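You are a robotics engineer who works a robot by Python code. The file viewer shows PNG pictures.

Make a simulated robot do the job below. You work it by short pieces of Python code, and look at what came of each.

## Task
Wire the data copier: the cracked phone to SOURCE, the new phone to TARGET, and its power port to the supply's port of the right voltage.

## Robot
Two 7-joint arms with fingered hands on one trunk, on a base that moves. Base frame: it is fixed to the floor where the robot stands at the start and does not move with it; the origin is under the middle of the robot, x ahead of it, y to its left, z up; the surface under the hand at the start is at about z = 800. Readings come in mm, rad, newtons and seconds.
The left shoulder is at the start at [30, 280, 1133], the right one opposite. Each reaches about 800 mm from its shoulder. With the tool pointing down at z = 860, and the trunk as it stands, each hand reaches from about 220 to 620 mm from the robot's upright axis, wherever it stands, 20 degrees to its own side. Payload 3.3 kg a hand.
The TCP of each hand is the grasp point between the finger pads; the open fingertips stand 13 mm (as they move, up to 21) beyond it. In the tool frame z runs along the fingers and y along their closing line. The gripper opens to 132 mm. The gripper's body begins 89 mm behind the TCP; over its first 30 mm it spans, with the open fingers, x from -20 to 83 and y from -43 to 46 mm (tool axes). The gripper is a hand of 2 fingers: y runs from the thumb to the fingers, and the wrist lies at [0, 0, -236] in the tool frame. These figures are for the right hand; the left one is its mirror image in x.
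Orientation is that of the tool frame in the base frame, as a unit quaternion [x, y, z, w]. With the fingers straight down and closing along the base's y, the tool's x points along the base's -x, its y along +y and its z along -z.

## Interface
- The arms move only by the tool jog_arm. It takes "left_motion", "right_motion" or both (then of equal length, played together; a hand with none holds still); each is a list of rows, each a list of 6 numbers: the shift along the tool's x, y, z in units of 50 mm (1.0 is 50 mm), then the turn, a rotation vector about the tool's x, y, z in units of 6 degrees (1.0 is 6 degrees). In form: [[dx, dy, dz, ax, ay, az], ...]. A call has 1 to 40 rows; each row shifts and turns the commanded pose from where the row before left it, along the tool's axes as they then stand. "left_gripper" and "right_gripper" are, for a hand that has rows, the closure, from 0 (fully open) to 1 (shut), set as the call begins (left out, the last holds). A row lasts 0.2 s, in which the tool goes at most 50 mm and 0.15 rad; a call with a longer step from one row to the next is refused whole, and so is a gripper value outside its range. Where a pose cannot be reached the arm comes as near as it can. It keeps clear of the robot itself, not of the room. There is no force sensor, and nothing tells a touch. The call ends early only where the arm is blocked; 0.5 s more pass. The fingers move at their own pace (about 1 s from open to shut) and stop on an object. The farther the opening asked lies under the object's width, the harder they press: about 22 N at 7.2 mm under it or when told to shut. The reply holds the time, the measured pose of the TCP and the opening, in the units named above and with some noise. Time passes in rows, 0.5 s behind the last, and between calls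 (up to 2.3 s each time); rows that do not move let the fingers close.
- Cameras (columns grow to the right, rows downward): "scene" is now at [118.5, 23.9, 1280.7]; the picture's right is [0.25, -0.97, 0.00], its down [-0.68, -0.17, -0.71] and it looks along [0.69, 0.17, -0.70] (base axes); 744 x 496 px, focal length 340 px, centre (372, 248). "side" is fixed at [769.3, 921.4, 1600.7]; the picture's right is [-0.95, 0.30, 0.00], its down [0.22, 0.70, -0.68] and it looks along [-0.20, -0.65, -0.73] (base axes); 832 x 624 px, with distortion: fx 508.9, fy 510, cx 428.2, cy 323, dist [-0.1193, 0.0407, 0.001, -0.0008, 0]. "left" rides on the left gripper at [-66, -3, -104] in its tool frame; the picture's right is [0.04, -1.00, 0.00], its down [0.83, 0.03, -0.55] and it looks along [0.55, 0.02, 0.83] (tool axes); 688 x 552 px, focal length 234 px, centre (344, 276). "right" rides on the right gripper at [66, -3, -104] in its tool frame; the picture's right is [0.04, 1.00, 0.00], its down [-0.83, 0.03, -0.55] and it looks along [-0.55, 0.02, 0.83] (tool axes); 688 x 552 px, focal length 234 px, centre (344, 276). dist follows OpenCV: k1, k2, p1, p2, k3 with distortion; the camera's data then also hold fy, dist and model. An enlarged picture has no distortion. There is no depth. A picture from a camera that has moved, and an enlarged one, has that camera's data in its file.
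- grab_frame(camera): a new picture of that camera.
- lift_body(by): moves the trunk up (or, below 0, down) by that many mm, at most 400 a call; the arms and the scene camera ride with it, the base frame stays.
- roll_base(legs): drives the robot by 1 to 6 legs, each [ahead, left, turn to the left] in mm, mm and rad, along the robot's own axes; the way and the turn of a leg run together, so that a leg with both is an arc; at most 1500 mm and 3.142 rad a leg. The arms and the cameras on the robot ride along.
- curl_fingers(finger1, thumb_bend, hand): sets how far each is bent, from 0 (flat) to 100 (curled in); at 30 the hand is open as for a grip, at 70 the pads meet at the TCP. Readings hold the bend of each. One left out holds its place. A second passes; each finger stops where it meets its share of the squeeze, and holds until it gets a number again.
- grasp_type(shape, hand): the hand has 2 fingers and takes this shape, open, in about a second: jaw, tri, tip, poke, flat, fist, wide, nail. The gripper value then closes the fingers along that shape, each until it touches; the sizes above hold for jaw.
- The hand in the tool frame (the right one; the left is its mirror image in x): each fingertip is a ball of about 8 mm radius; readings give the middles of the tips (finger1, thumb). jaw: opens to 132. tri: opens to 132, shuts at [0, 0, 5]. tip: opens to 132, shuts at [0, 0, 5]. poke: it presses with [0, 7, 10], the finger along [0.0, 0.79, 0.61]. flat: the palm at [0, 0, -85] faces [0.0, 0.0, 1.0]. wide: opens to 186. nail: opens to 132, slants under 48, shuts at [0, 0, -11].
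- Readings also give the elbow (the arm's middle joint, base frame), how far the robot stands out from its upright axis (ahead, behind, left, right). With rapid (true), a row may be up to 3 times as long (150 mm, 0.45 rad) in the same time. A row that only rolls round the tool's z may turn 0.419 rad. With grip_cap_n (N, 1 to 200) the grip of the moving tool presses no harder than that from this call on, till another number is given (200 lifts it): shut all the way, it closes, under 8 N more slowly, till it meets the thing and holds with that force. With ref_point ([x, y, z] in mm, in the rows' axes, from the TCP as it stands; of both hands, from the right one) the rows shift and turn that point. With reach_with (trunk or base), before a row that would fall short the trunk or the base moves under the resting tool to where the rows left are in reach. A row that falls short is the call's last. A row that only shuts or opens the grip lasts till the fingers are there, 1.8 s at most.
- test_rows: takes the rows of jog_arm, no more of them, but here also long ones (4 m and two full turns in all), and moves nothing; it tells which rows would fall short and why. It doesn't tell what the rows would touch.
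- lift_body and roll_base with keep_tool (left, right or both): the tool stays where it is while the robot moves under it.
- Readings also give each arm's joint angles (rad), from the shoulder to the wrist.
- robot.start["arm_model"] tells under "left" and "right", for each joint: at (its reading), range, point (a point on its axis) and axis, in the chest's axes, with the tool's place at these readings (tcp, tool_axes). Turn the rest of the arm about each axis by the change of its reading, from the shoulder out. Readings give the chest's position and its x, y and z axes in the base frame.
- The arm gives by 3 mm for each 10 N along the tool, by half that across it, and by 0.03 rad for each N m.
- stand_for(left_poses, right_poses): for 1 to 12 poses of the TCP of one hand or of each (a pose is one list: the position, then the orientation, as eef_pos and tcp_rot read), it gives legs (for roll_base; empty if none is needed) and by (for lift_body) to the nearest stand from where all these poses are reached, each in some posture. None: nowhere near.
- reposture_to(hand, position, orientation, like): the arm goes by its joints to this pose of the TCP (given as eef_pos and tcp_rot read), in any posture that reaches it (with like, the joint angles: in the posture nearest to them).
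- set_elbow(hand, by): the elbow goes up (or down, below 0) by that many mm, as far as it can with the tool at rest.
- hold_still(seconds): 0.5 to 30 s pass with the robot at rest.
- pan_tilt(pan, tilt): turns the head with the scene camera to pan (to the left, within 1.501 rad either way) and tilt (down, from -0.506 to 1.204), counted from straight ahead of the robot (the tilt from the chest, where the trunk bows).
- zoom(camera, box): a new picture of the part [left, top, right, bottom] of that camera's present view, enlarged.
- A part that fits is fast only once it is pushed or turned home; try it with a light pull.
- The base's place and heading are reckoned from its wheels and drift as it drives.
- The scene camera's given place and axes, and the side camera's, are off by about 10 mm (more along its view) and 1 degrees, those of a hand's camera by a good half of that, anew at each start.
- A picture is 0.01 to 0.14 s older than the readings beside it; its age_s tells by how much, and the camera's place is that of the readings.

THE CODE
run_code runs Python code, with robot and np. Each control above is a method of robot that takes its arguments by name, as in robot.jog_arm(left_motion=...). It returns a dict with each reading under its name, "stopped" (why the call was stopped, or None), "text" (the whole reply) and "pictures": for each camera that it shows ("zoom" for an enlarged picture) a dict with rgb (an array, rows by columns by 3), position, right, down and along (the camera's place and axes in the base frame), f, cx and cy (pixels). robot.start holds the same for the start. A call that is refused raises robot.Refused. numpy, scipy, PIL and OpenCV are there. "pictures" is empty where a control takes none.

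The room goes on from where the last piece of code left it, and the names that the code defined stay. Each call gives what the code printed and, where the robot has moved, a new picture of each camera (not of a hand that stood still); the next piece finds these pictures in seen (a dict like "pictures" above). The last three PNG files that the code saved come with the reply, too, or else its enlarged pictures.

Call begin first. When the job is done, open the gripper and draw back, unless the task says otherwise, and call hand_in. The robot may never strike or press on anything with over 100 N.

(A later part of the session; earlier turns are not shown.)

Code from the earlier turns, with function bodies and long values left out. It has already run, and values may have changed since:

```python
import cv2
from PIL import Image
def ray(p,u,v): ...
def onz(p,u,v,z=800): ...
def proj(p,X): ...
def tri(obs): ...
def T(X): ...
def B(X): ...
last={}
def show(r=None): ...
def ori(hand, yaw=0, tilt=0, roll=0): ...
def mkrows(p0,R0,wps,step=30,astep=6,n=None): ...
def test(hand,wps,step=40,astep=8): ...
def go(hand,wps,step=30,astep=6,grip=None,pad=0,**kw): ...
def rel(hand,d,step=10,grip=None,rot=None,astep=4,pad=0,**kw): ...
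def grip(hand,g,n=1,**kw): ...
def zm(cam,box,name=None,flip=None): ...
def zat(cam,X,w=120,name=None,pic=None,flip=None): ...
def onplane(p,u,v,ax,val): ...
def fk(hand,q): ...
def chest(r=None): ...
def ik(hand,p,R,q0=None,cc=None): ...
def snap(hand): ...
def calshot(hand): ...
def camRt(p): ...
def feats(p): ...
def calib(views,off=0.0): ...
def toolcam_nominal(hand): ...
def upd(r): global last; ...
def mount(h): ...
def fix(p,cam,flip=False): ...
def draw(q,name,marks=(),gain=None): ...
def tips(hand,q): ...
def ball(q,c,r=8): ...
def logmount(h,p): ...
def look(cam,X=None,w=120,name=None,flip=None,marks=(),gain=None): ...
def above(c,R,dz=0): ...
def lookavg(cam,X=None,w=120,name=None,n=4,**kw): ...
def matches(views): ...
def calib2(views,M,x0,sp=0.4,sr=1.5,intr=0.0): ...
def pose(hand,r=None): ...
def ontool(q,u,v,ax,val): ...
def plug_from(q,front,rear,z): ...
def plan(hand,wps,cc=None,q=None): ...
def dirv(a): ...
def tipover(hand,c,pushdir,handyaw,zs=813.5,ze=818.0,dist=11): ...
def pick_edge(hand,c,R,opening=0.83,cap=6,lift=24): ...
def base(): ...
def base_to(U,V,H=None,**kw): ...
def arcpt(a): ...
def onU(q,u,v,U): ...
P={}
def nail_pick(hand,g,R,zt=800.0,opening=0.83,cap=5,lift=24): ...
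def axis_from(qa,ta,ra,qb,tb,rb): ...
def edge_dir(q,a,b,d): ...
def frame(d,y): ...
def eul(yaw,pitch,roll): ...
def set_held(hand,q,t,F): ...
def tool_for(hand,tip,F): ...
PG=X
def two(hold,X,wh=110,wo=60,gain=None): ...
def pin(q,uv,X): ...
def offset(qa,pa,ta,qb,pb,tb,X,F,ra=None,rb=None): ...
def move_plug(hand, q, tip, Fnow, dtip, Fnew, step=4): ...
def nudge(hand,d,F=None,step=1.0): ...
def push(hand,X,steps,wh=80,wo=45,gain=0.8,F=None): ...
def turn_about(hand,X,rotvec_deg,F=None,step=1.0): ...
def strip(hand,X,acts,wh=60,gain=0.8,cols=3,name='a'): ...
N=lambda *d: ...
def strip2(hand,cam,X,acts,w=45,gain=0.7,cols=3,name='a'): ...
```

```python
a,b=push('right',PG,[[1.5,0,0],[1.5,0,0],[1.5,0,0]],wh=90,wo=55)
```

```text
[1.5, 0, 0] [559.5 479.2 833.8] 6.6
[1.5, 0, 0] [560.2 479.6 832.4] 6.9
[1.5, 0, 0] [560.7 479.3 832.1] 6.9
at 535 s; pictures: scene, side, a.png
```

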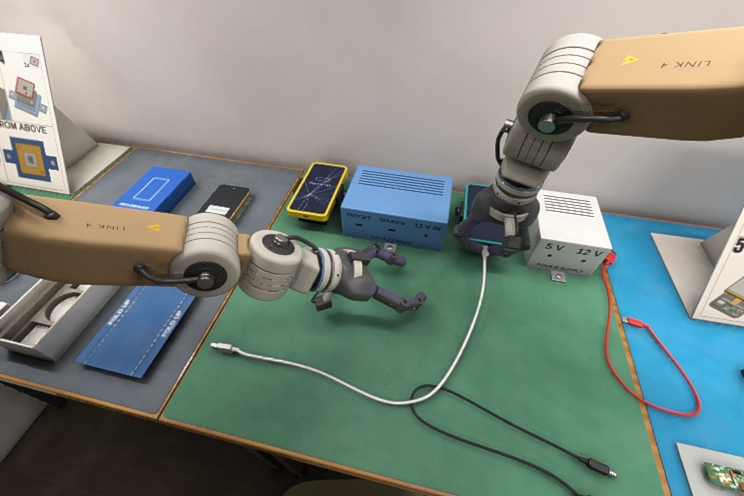

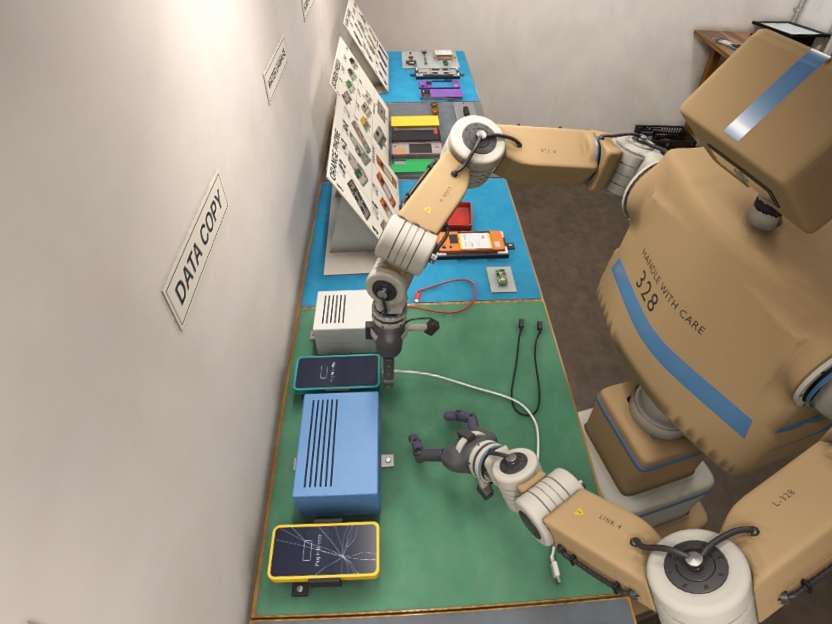

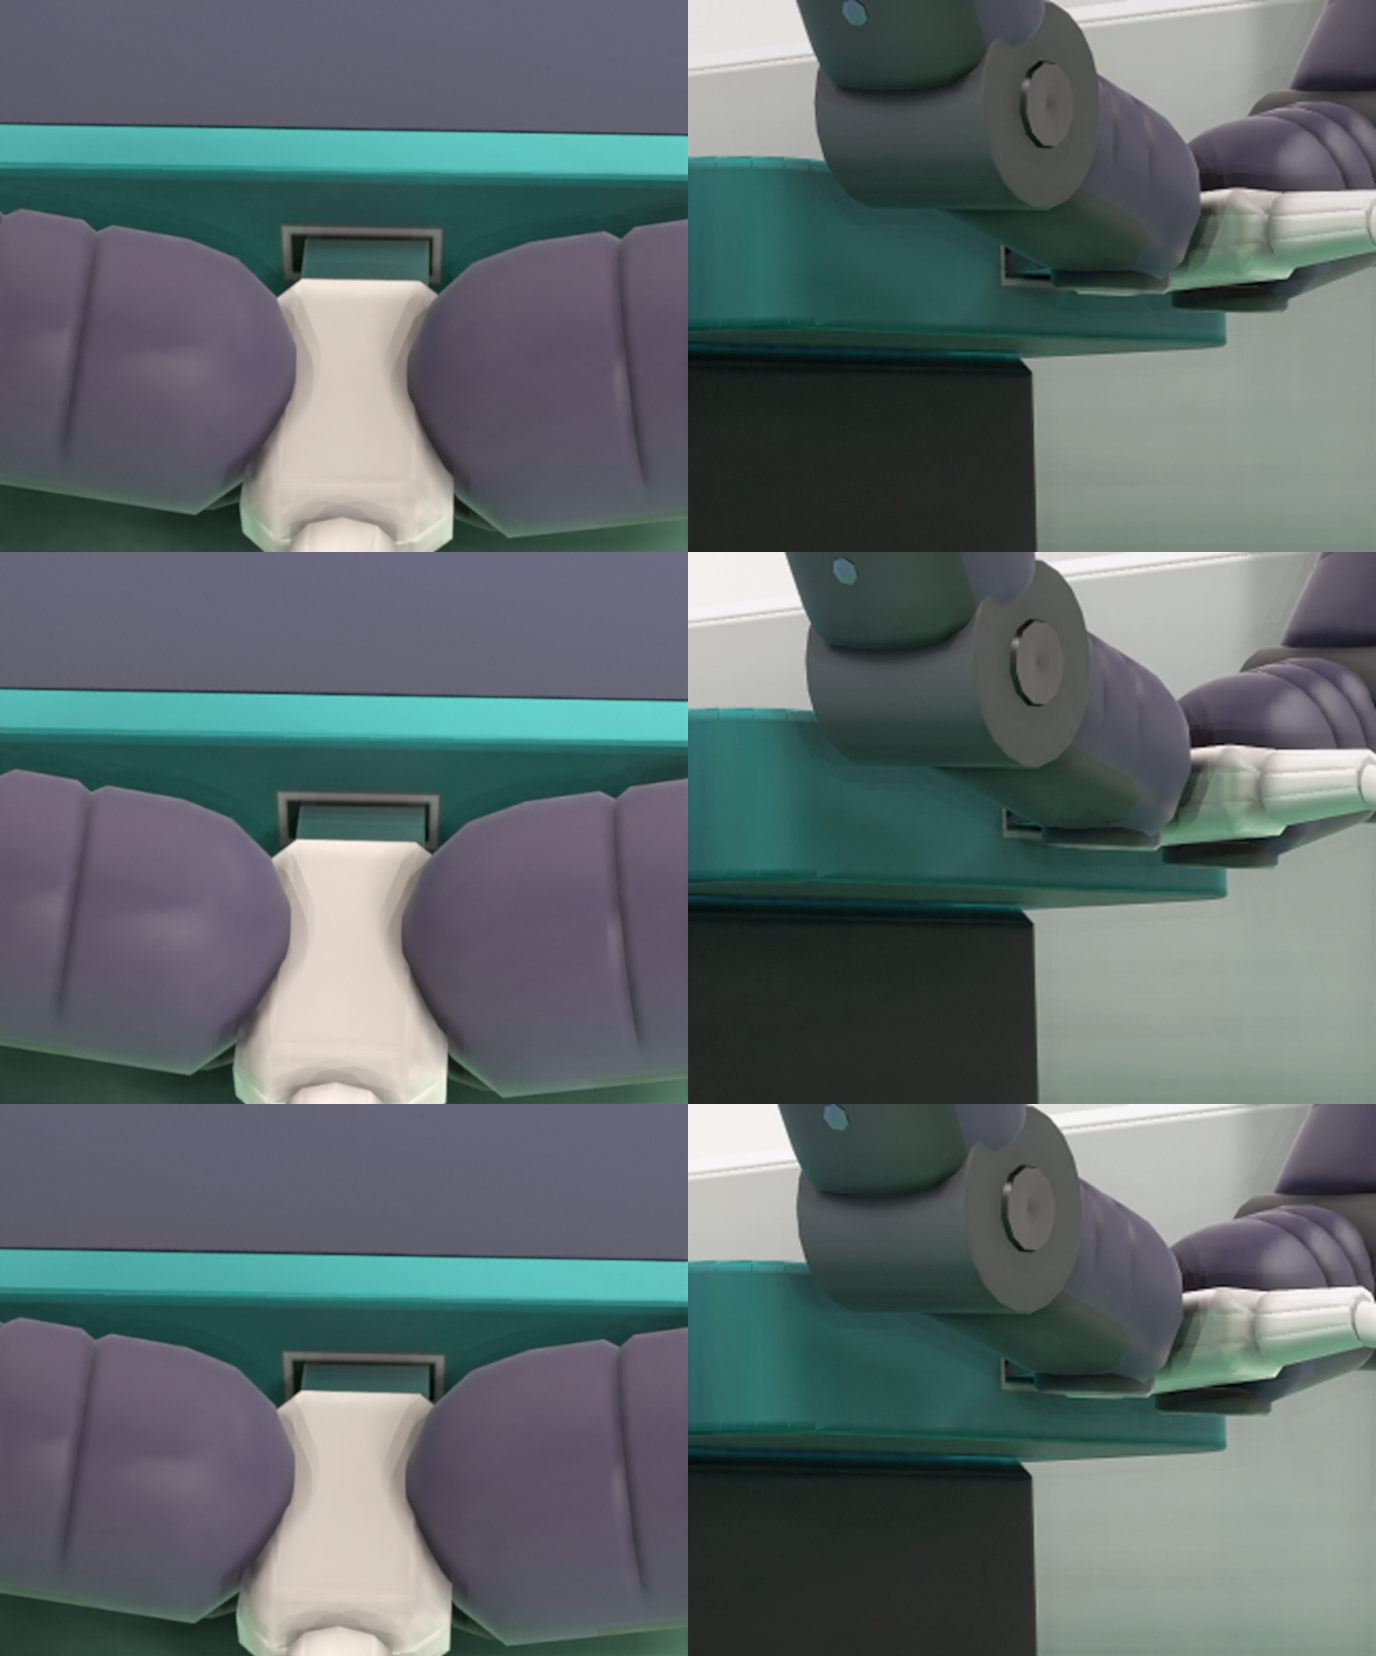

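```python
a,b=push('right',PG,[[1.5,0,0],[1.5,0,0],[1.2,0,0]],wh=90,wo=55)
```

```text
[1.5, 0, 0] [563.5 479.7 832.2] 7.0
[1.5, 0, 0] [565.  479.7 832.3] 7.0
[1.2, 0, 0] [565.3 479.6 832.3] 7.0
at 537 s; pictures: scene, right, side, a.png
```

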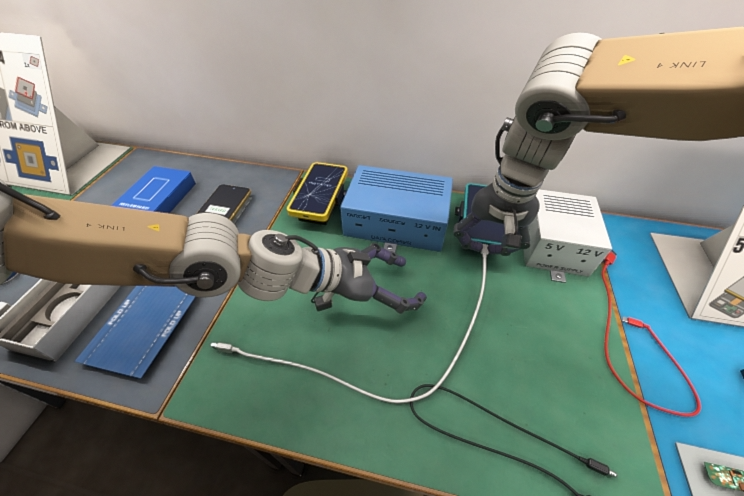

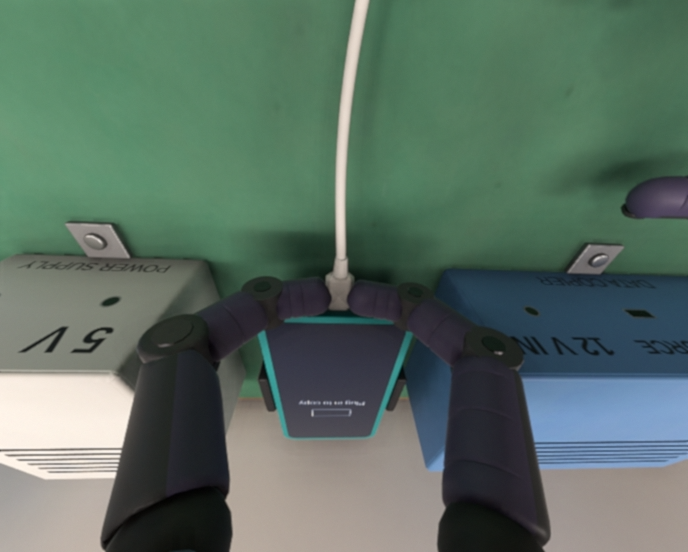

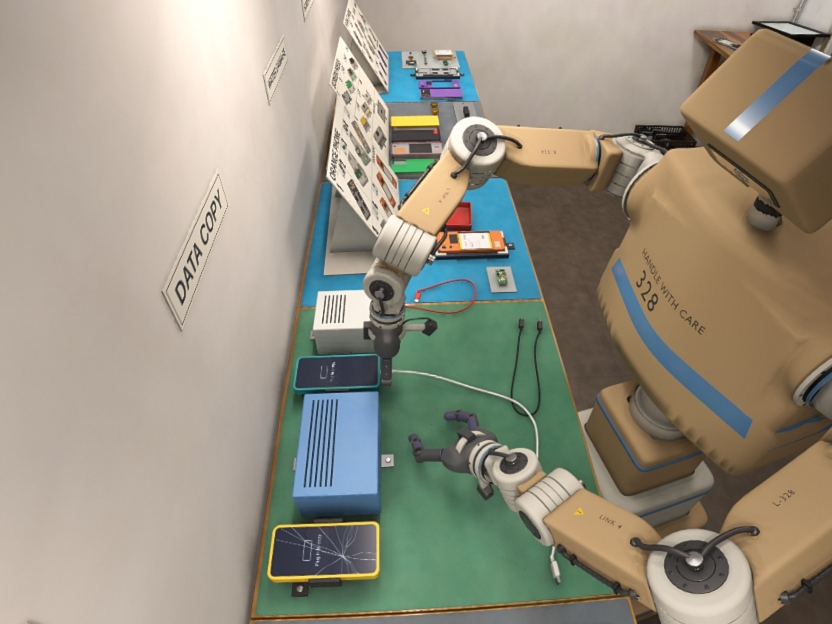

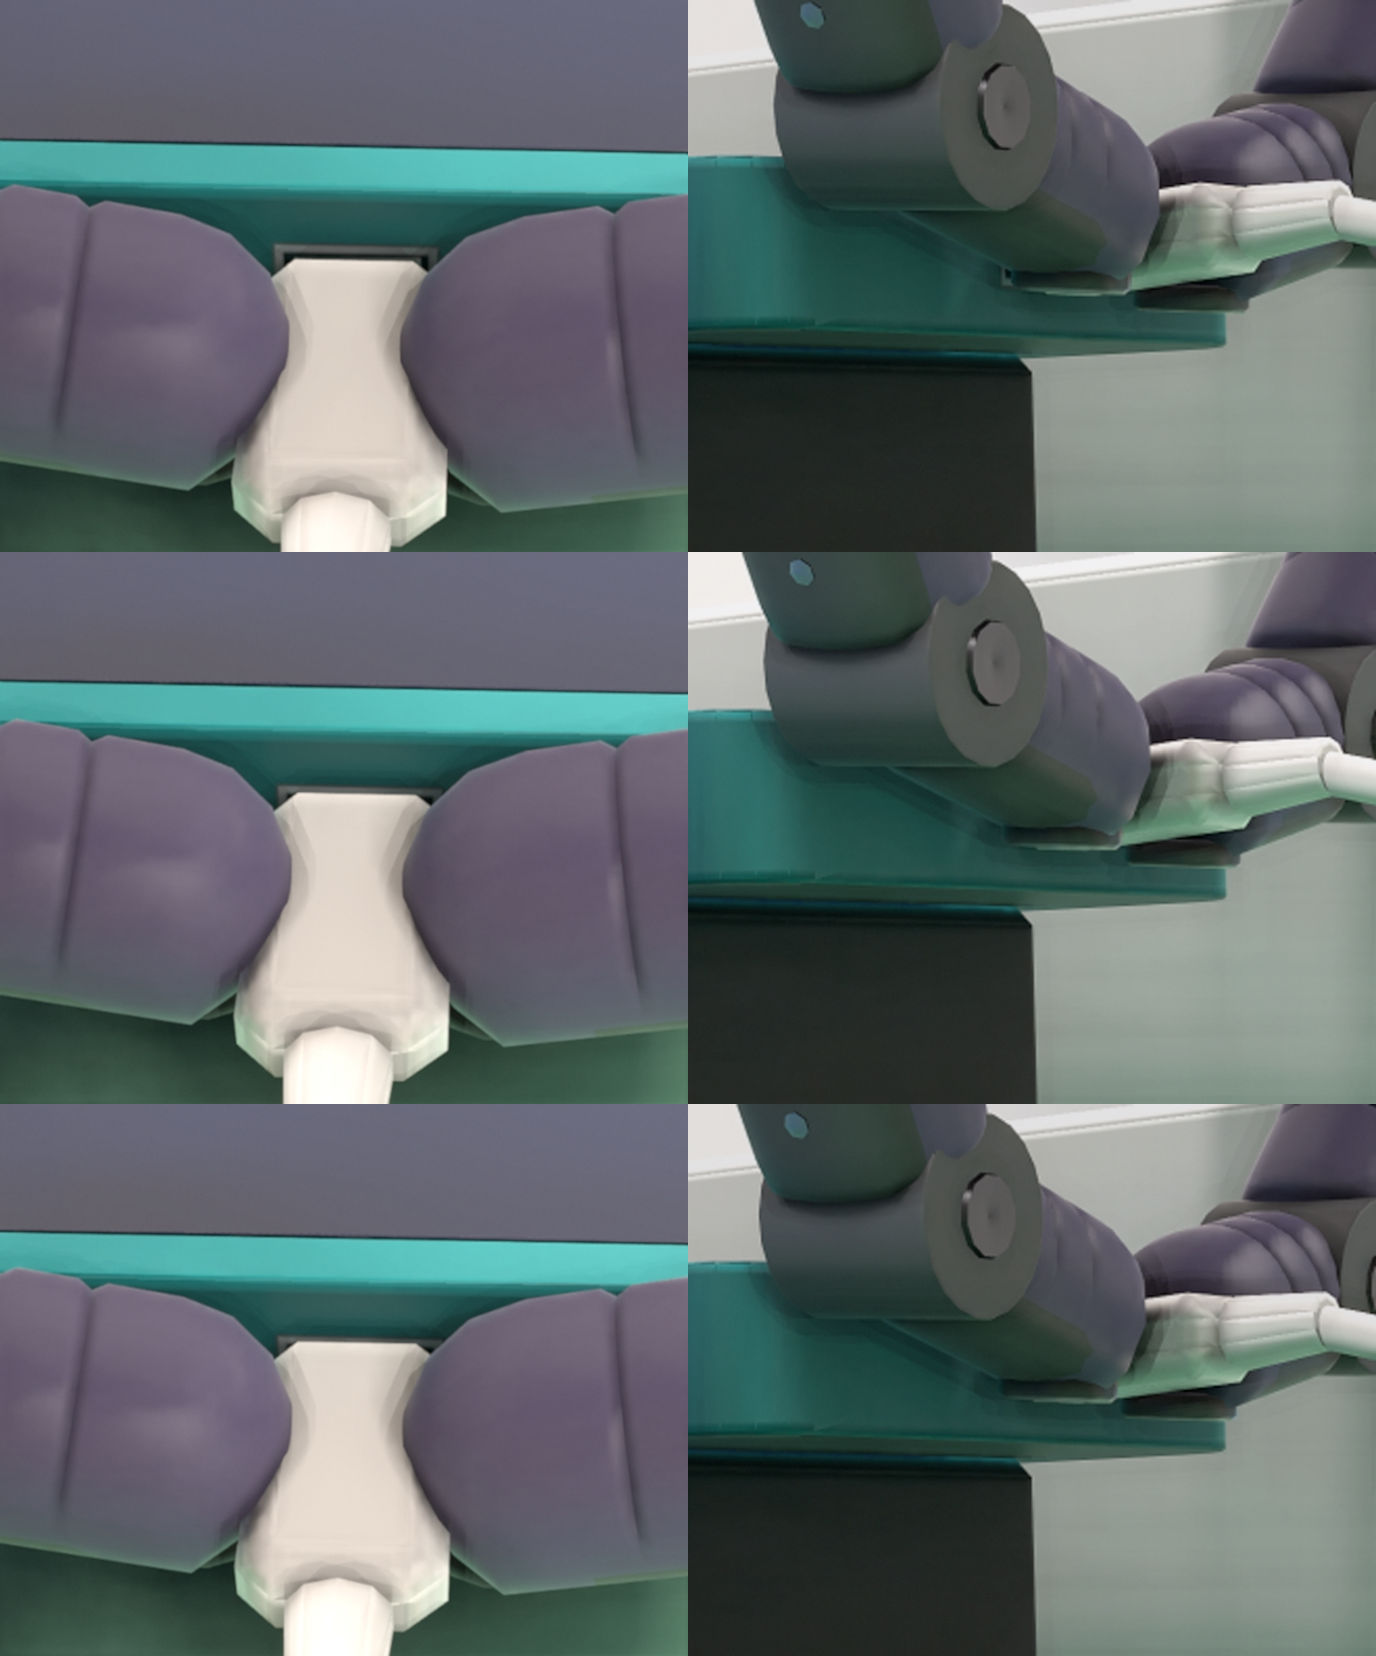

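```python
nudge('right',[1.2,0,0],step=0.8); a=look('right',PG,90); print(a['toolp'])
nudge('right',[-3.0,0,0],step=1); a2=look('right',PG,90); print(a2['toolp'])
grip('right',0.8,n=5); print(last['right_opening'])
a3=look('right',PG,90); print(a3['toolp'])
nudge('right',[-6,0,0],step=3)
rel('right',[0,0,25],step=8)
b=look('left',PG+[-8,0,0],50,'b',gain=0.8)
a4=look('right',PG,90)
Image.fromarray(np.vstack([np.hstack([a['rgb'],a2['rgb']]),np.hstack([a3['rgb'],a4['rgb']])])).save('a.png')
```

```text
[565.  479.5 833.1]
[564.6 480.3 832.3]
28.5
[566.3 478.9 832.1]
at 543 s; pictures: scene, right, side, b.png, a.png
```

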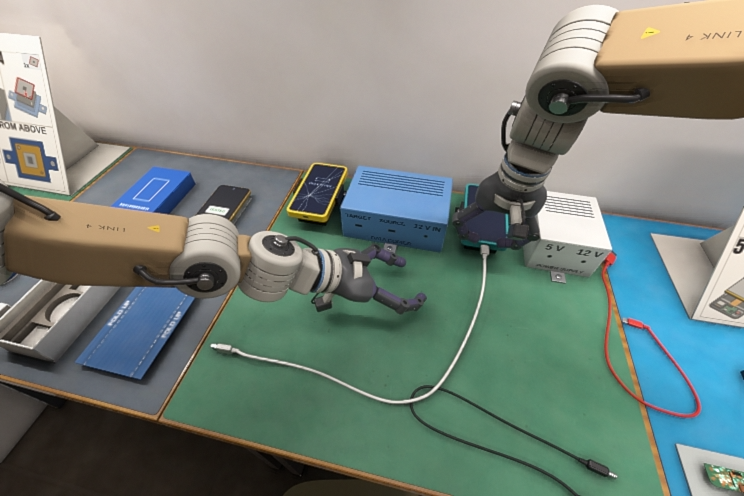

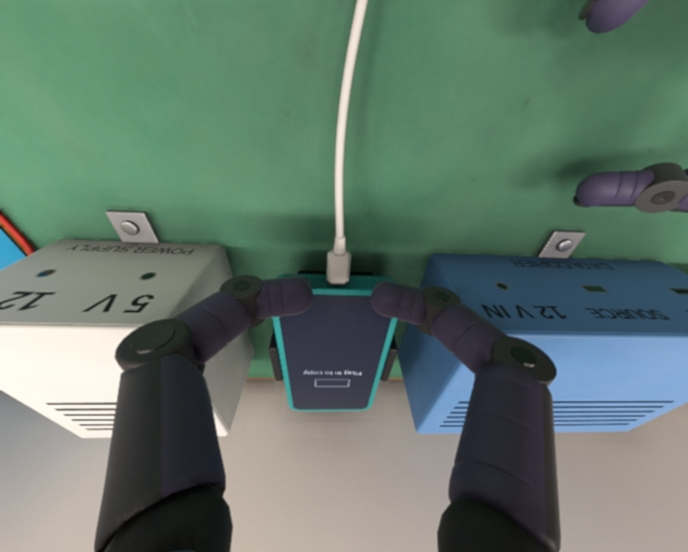

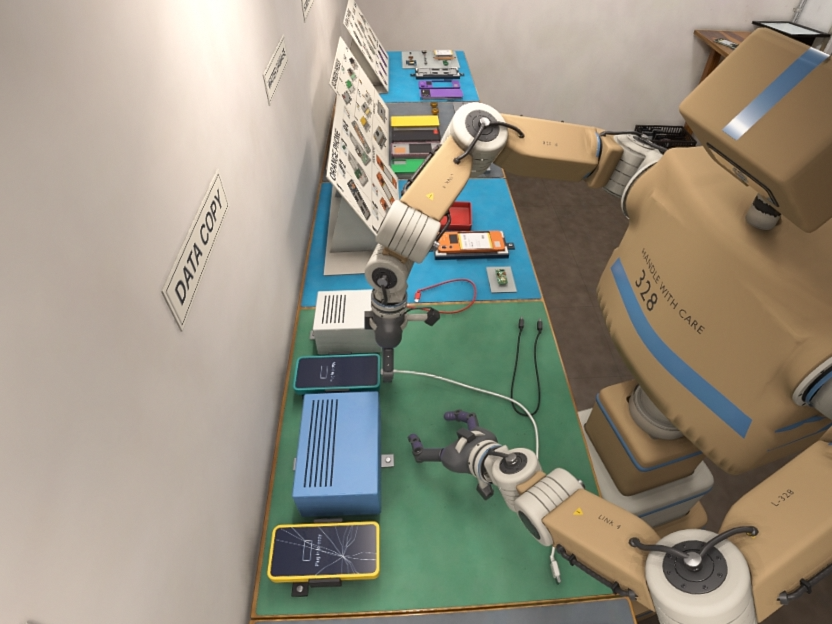

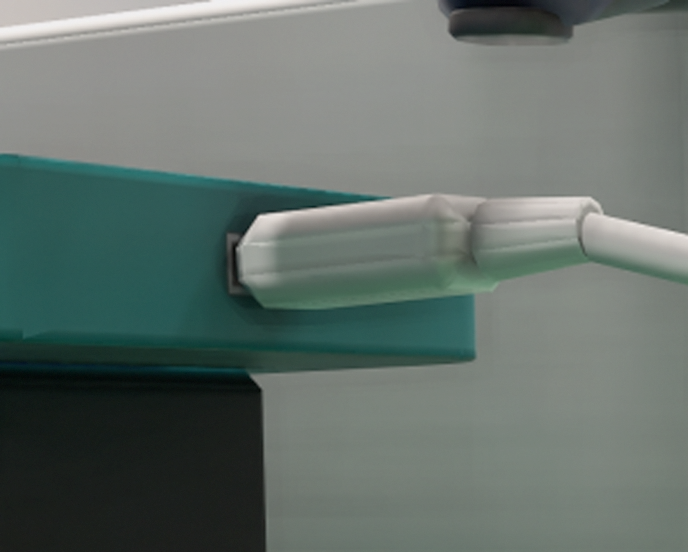

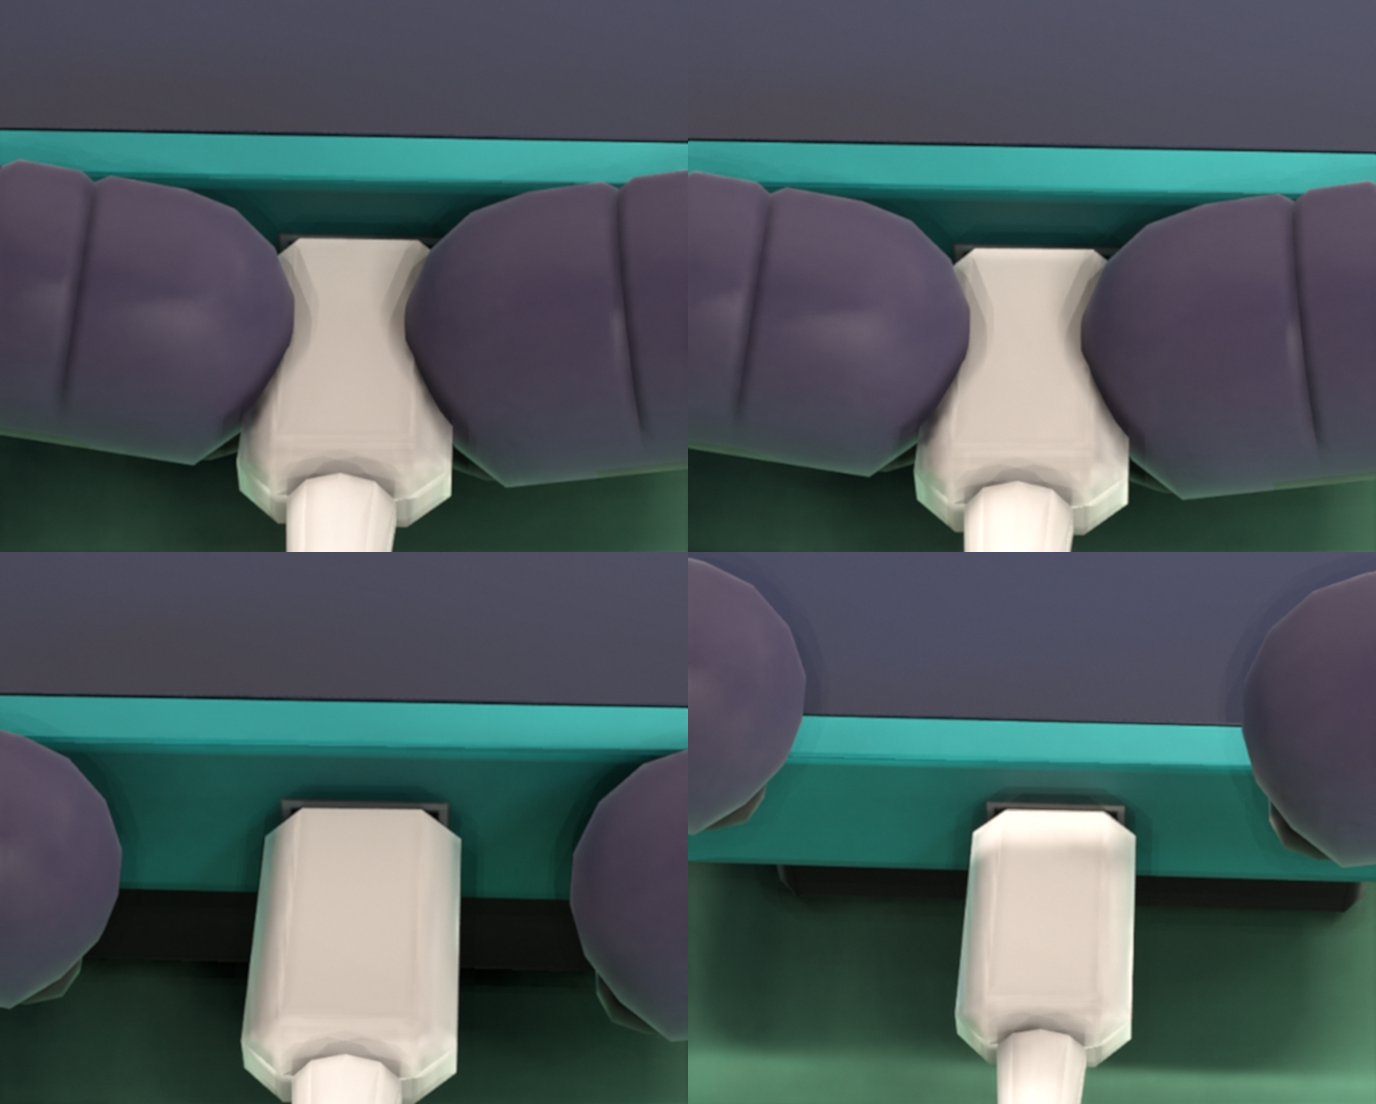

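```python
Rv=ori('right',-1.2)
r=go('right',[([556,479,885],Rv),([625,478,890],Rv)],step=25)
print(r['stopped'])
q=look('right',PG+[-8,0,0],60,'a'); print(q['position'])
show()
```

```text
NOTE ['right hand out of reach, approached as far as the arm can: row 5 (row 5: joint 3 at its end (1 is at the shoulder); short by 24.0 mm and 0.0 rad)']
None
[532.6 479.8 986.5]
left T [485.4 598.9 828.2] x [0.284, -0.449, 0.847] z [0.45, -0.718, -0.532] open 60.3 q [1.436, 0.302, -2.054, 1.574, -0.012, -0.131, -0.117] elb [ 257.7  967.8 1098.1]
right T [600.9 479.1 888.5] x [-1.0, 0.024, -0.002] z [0.002, 0.0, -1.0] open 27.2 q [1.838, -0.094, -2.494, 0.602, -1.14, 0.89, 1.025] elb [ 381.4  405.3 1200.7]
t 545.1 base [ 27.9 571.3] 12.03 chest [  40.5  571.2 1159.2] travel [-438.0, 323.0]
at 545 s; pictures: scene, right, side, a.png
```

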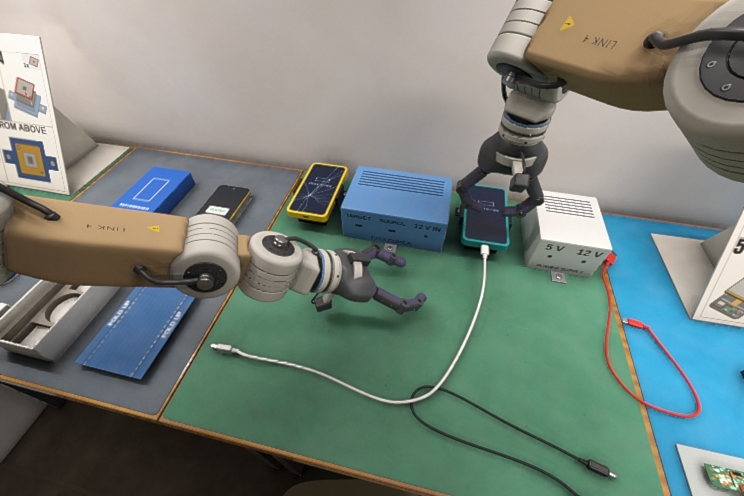

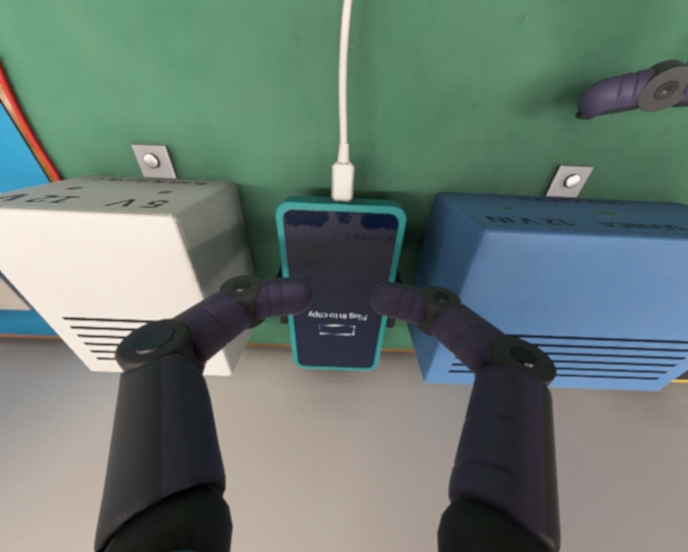

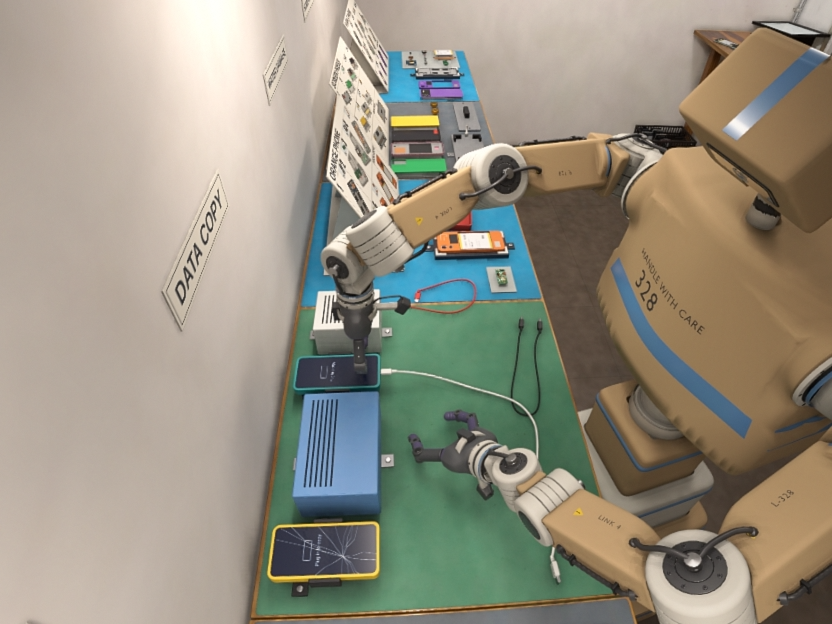

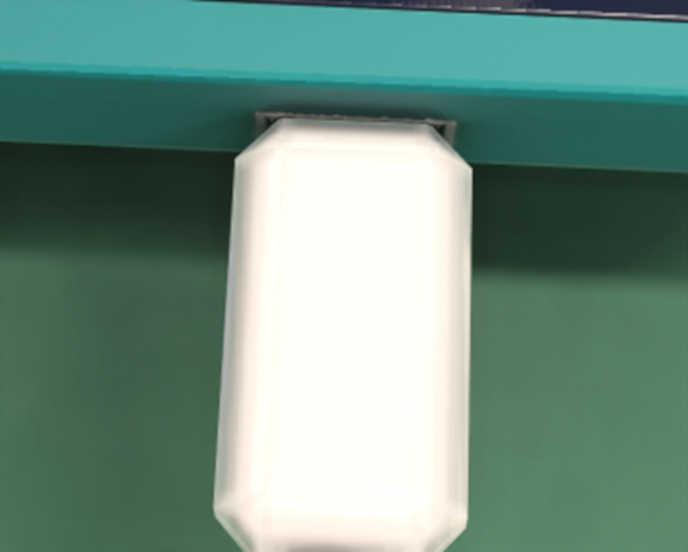

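```python
go('right',[([520,440,930],ori('right',0)),([430,330,960],ori('right',0))],step=35)
wps=[([485,610,850],ori('left',-58,58)),([490,690,850],ori('left',-15,58))]
print(test('left',wps))
```

```text
every row is in reach
left fingertips at the last pose, as now bent (base frame): [[629.0, 514.0, 848.0], [666.0, 580.0, 848.0]]
{'stopped': None, 'text': 'every row is in reach\nleft fingertips at the last pose, as now bent (base frame): [[629.0, 514.0, 848.0], [666.0, 580.0, 848.0]]', 'every row is in reach': '', 'left fingertips at the last pose, as now bent (base frame)': [[629.0, 514.0, 848.0], [666.0, 580.0, 848.0]], 'pictures': {}}
at 548 s; pictures: scene, right, side
```

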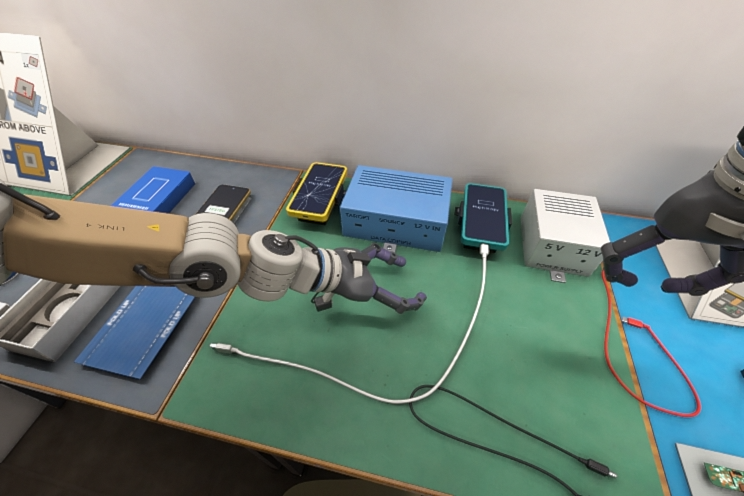

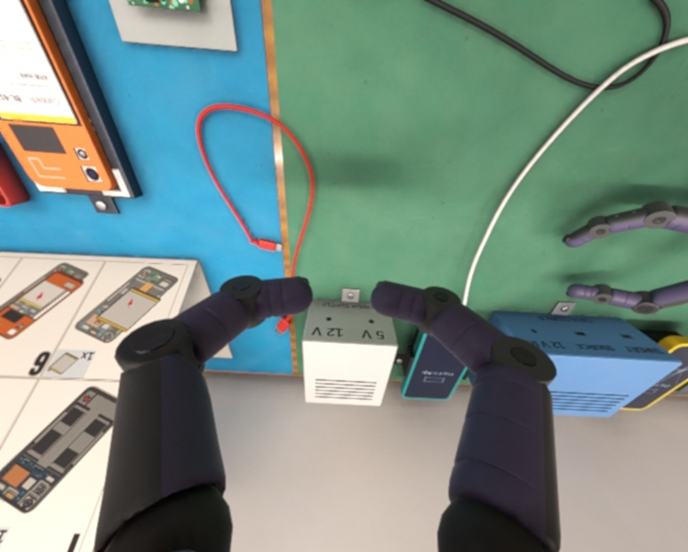

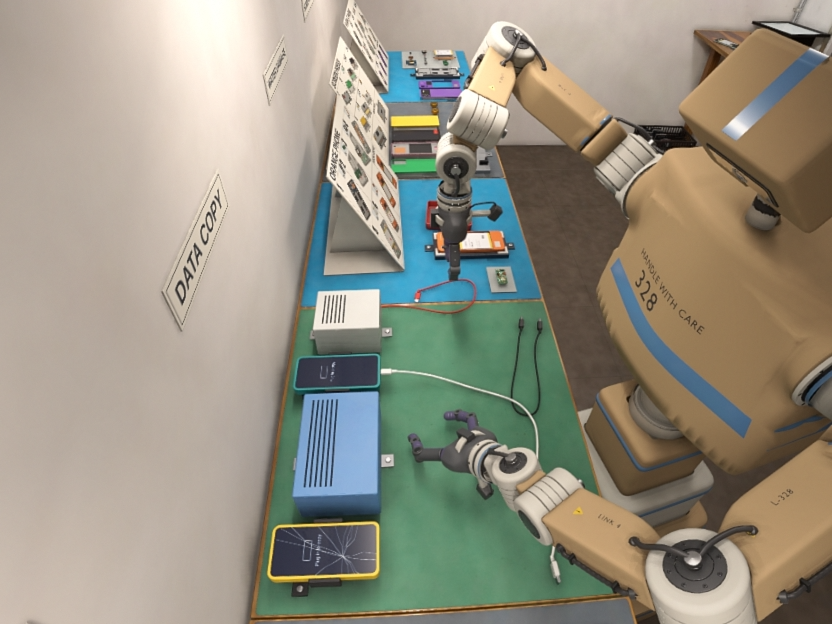

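```python
wps=[([485,610,850],ori('left',-58,58)),([510,675,850],ori('left',-8,58)),([540,672,850],ori('left',-8,58))]
go('left',wps,step=25)
qa=look('left',P['T'],70,'a',gain=0.6); qb=look('left',P['S'],70,'b',gain=0.6); print(qa['position'])
qc=look('left',None,name='c')
```

```text
[425.9 691.4 844.4]
at 551 s; pictures: scene, left, side, a.png, b.png, c.png
```

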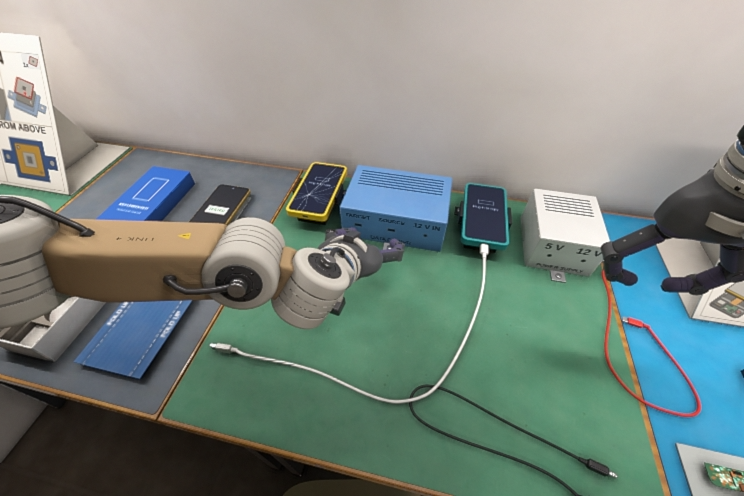

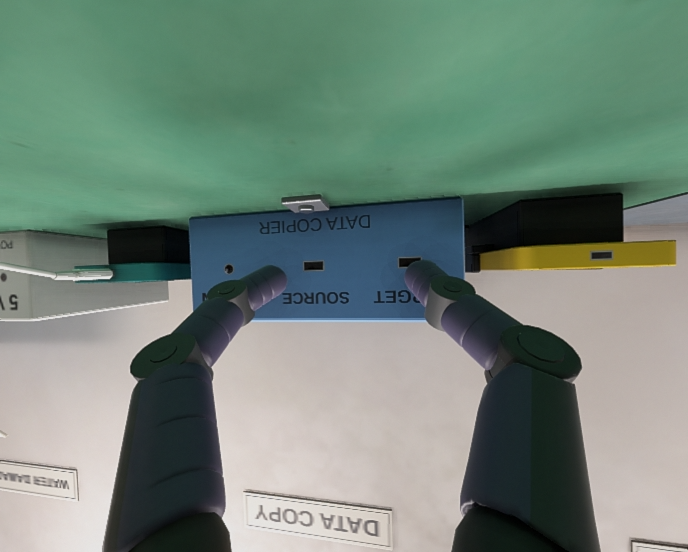

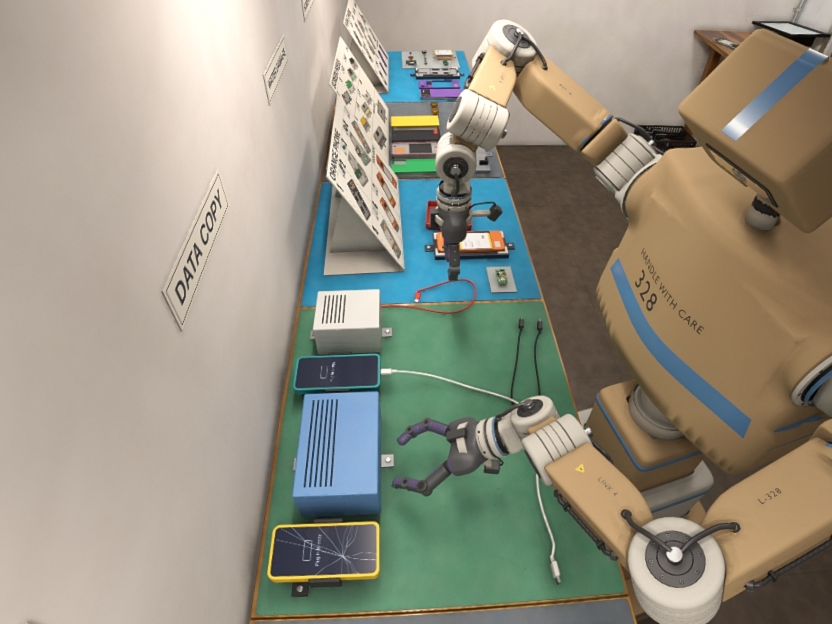

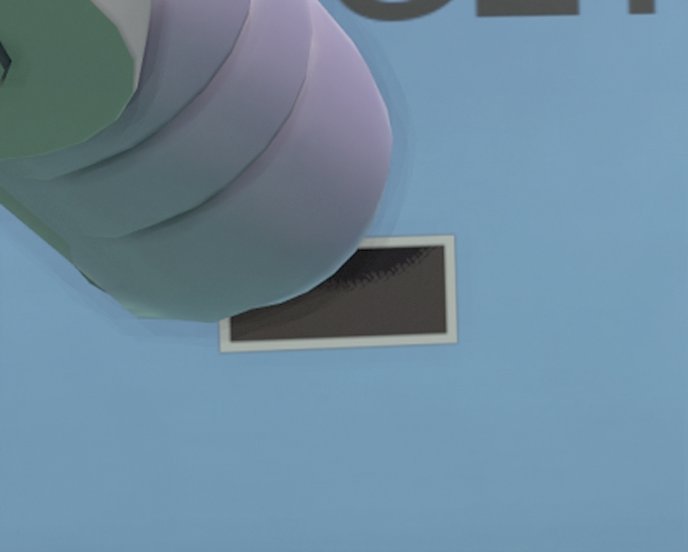

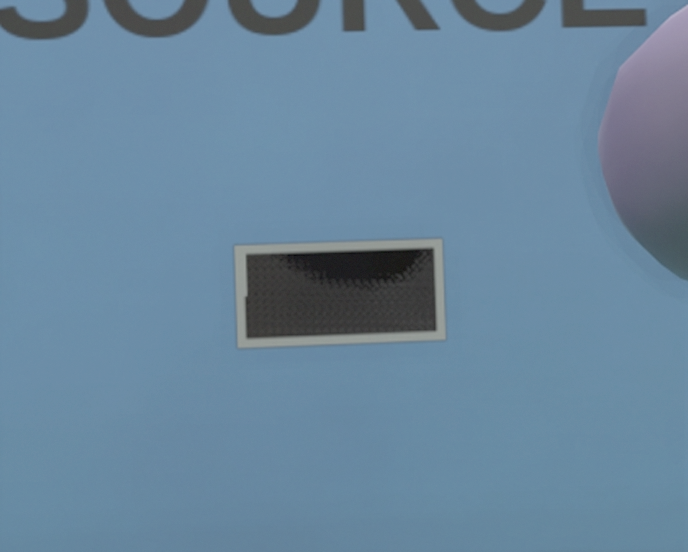

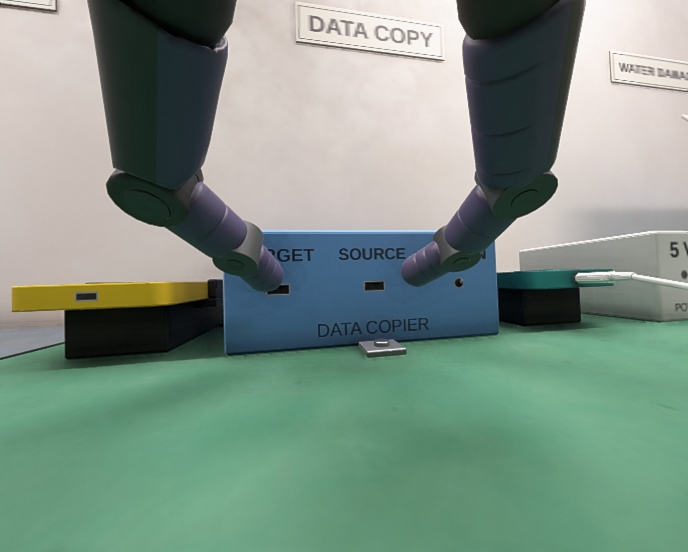

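```python
wps=[([490,680,880],ori('left',-8,58)),([430,740,920],ori('left',-30,20)),([320,850,880],ori('left',-90,0))]
r=test('left',wps)
if 'every row' in r['text']:
    go('left',wps,step=35,astep=7)
    q=look('left',[305,850,806],160,'a',gain=0.9)
show()
```

```text
every row is in reach
left fingertips at the last pose, as now bent (base frame): [[481.0, 755.0, 872.0], [554.0, 736.0, 872.0]]
left T [320.9 850.6 877.1] x [0.002, -1.0, 0.003] z [0.008, -0.003, -1.0] open 60.1 q [1.981, 0.52, -1.965, 2.082, -1.234, 0.173, -0.246] elb [ 218.3 1018.  1241.3]
right T [428.2 329.5 960.4] x [-1.0, 0.004, -0.002] z [0.002, -0.004, -1.0] open 27.2 q [2.358, 0.777, -2.142, 2.094, -1.307, 0.431, 1.433] elb [ 319.6  150.7 1300.1]
t 555.7 base [ 27.9 571.3] 12.03 chest [  39.2  570.5 1155.1] travel [-438.0, 323.0]
at 556 s; pictures: scene, left, side, a.png
```

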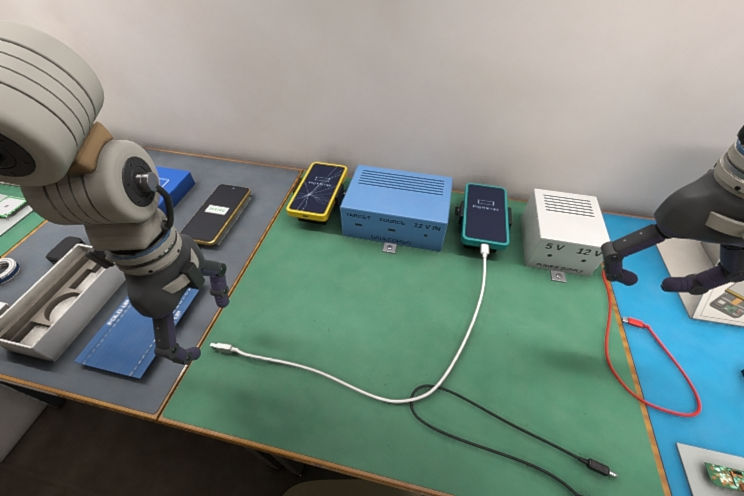

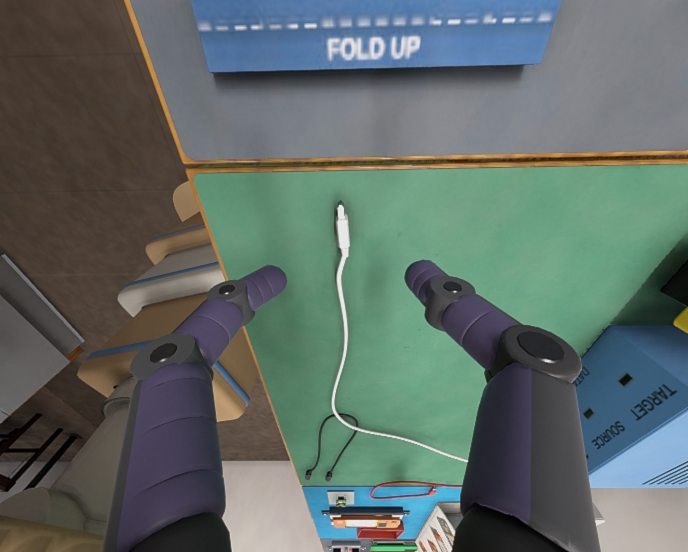

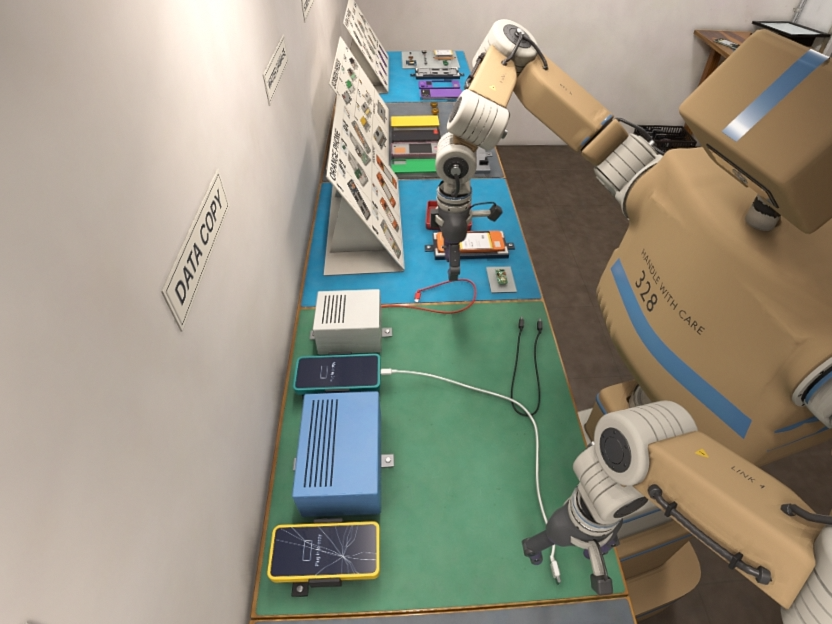

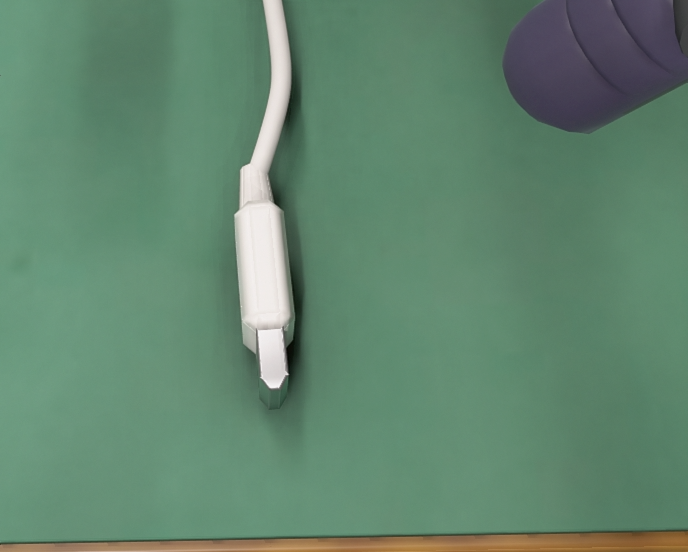

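```python
c,yw=plug_from(q,(268,322),(259,207),816)
print(robot.start['arm_model']['left'] if False else '')
R=ori('left',yw-180)
cc=np.array([c[0],c[1],810.5])
for yend in (-150,-180):
    Rf=ori('left',yend); 
    for roll in (65,-65):
        Rr=ori('left',yend,0,roll); print(yend,roll,'z',np.round(Rr[:,2],2))
        wps=[(above(cc,R,18),R),(above(cc,R,40),R),([430,740,850],Rf),(above([430,740,838],Rr),Rr)]
        if Rr[1,2]<0: test('left',wps)
```

```text
front [318.9 861.5 816. ] rear [319.5 841.1 816. ] len 20.4 yaw 91.6

-150 65 z [ 0.5 -0.8 -0.4]
every row is in reach
left fingertips at the last pose, as now bent (base frame): [[592.0, 628.0, 805.0], [601.0, 597.0, 873.0]]
-150 -65 z [-0.5  0.8 -0.4]
-180 65 z [ 0.  -0.9 -0.4]
every row is in reach
left fingertips at the last pose, as now bent (base frame): [[601.0, 628.0, 804.0], [593.0, 597.0, 873.0]]
-180 -65 z [-0.   0.9 -0.4]
at 556 s; pictures: scene, side
```

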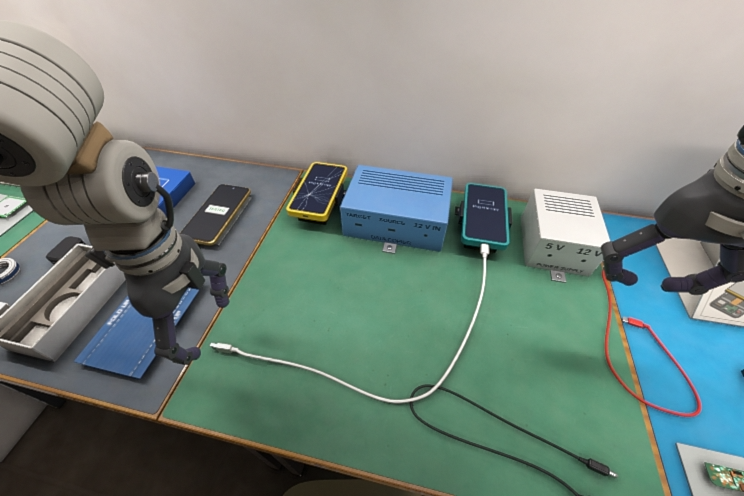

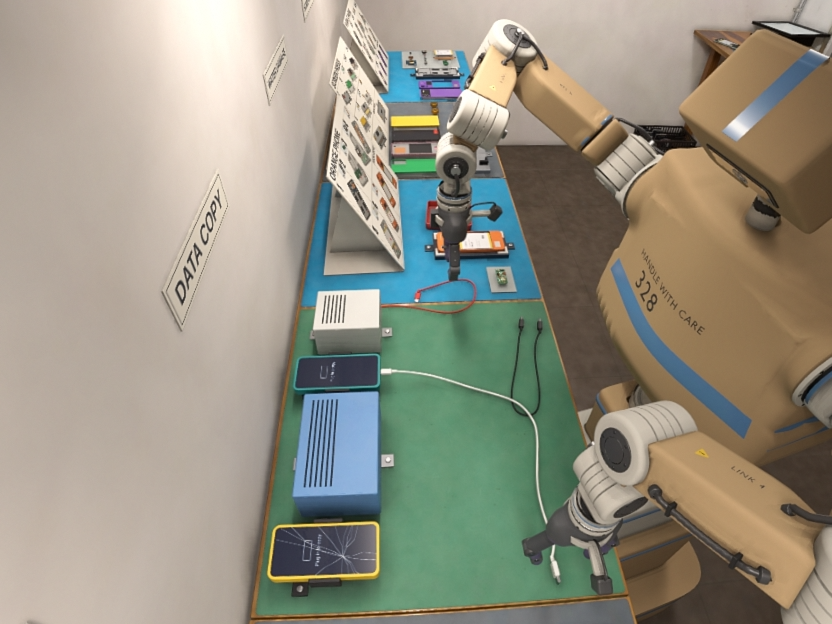

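```python
q=pick_edge('left',cc,R)
```

```text
6.3 [[0.4, 8.7, 5.2], [-0.1, -11.1, 4.0]]
6.3
at 561 s; pictures: scene, left, side, a.png, b.png
```

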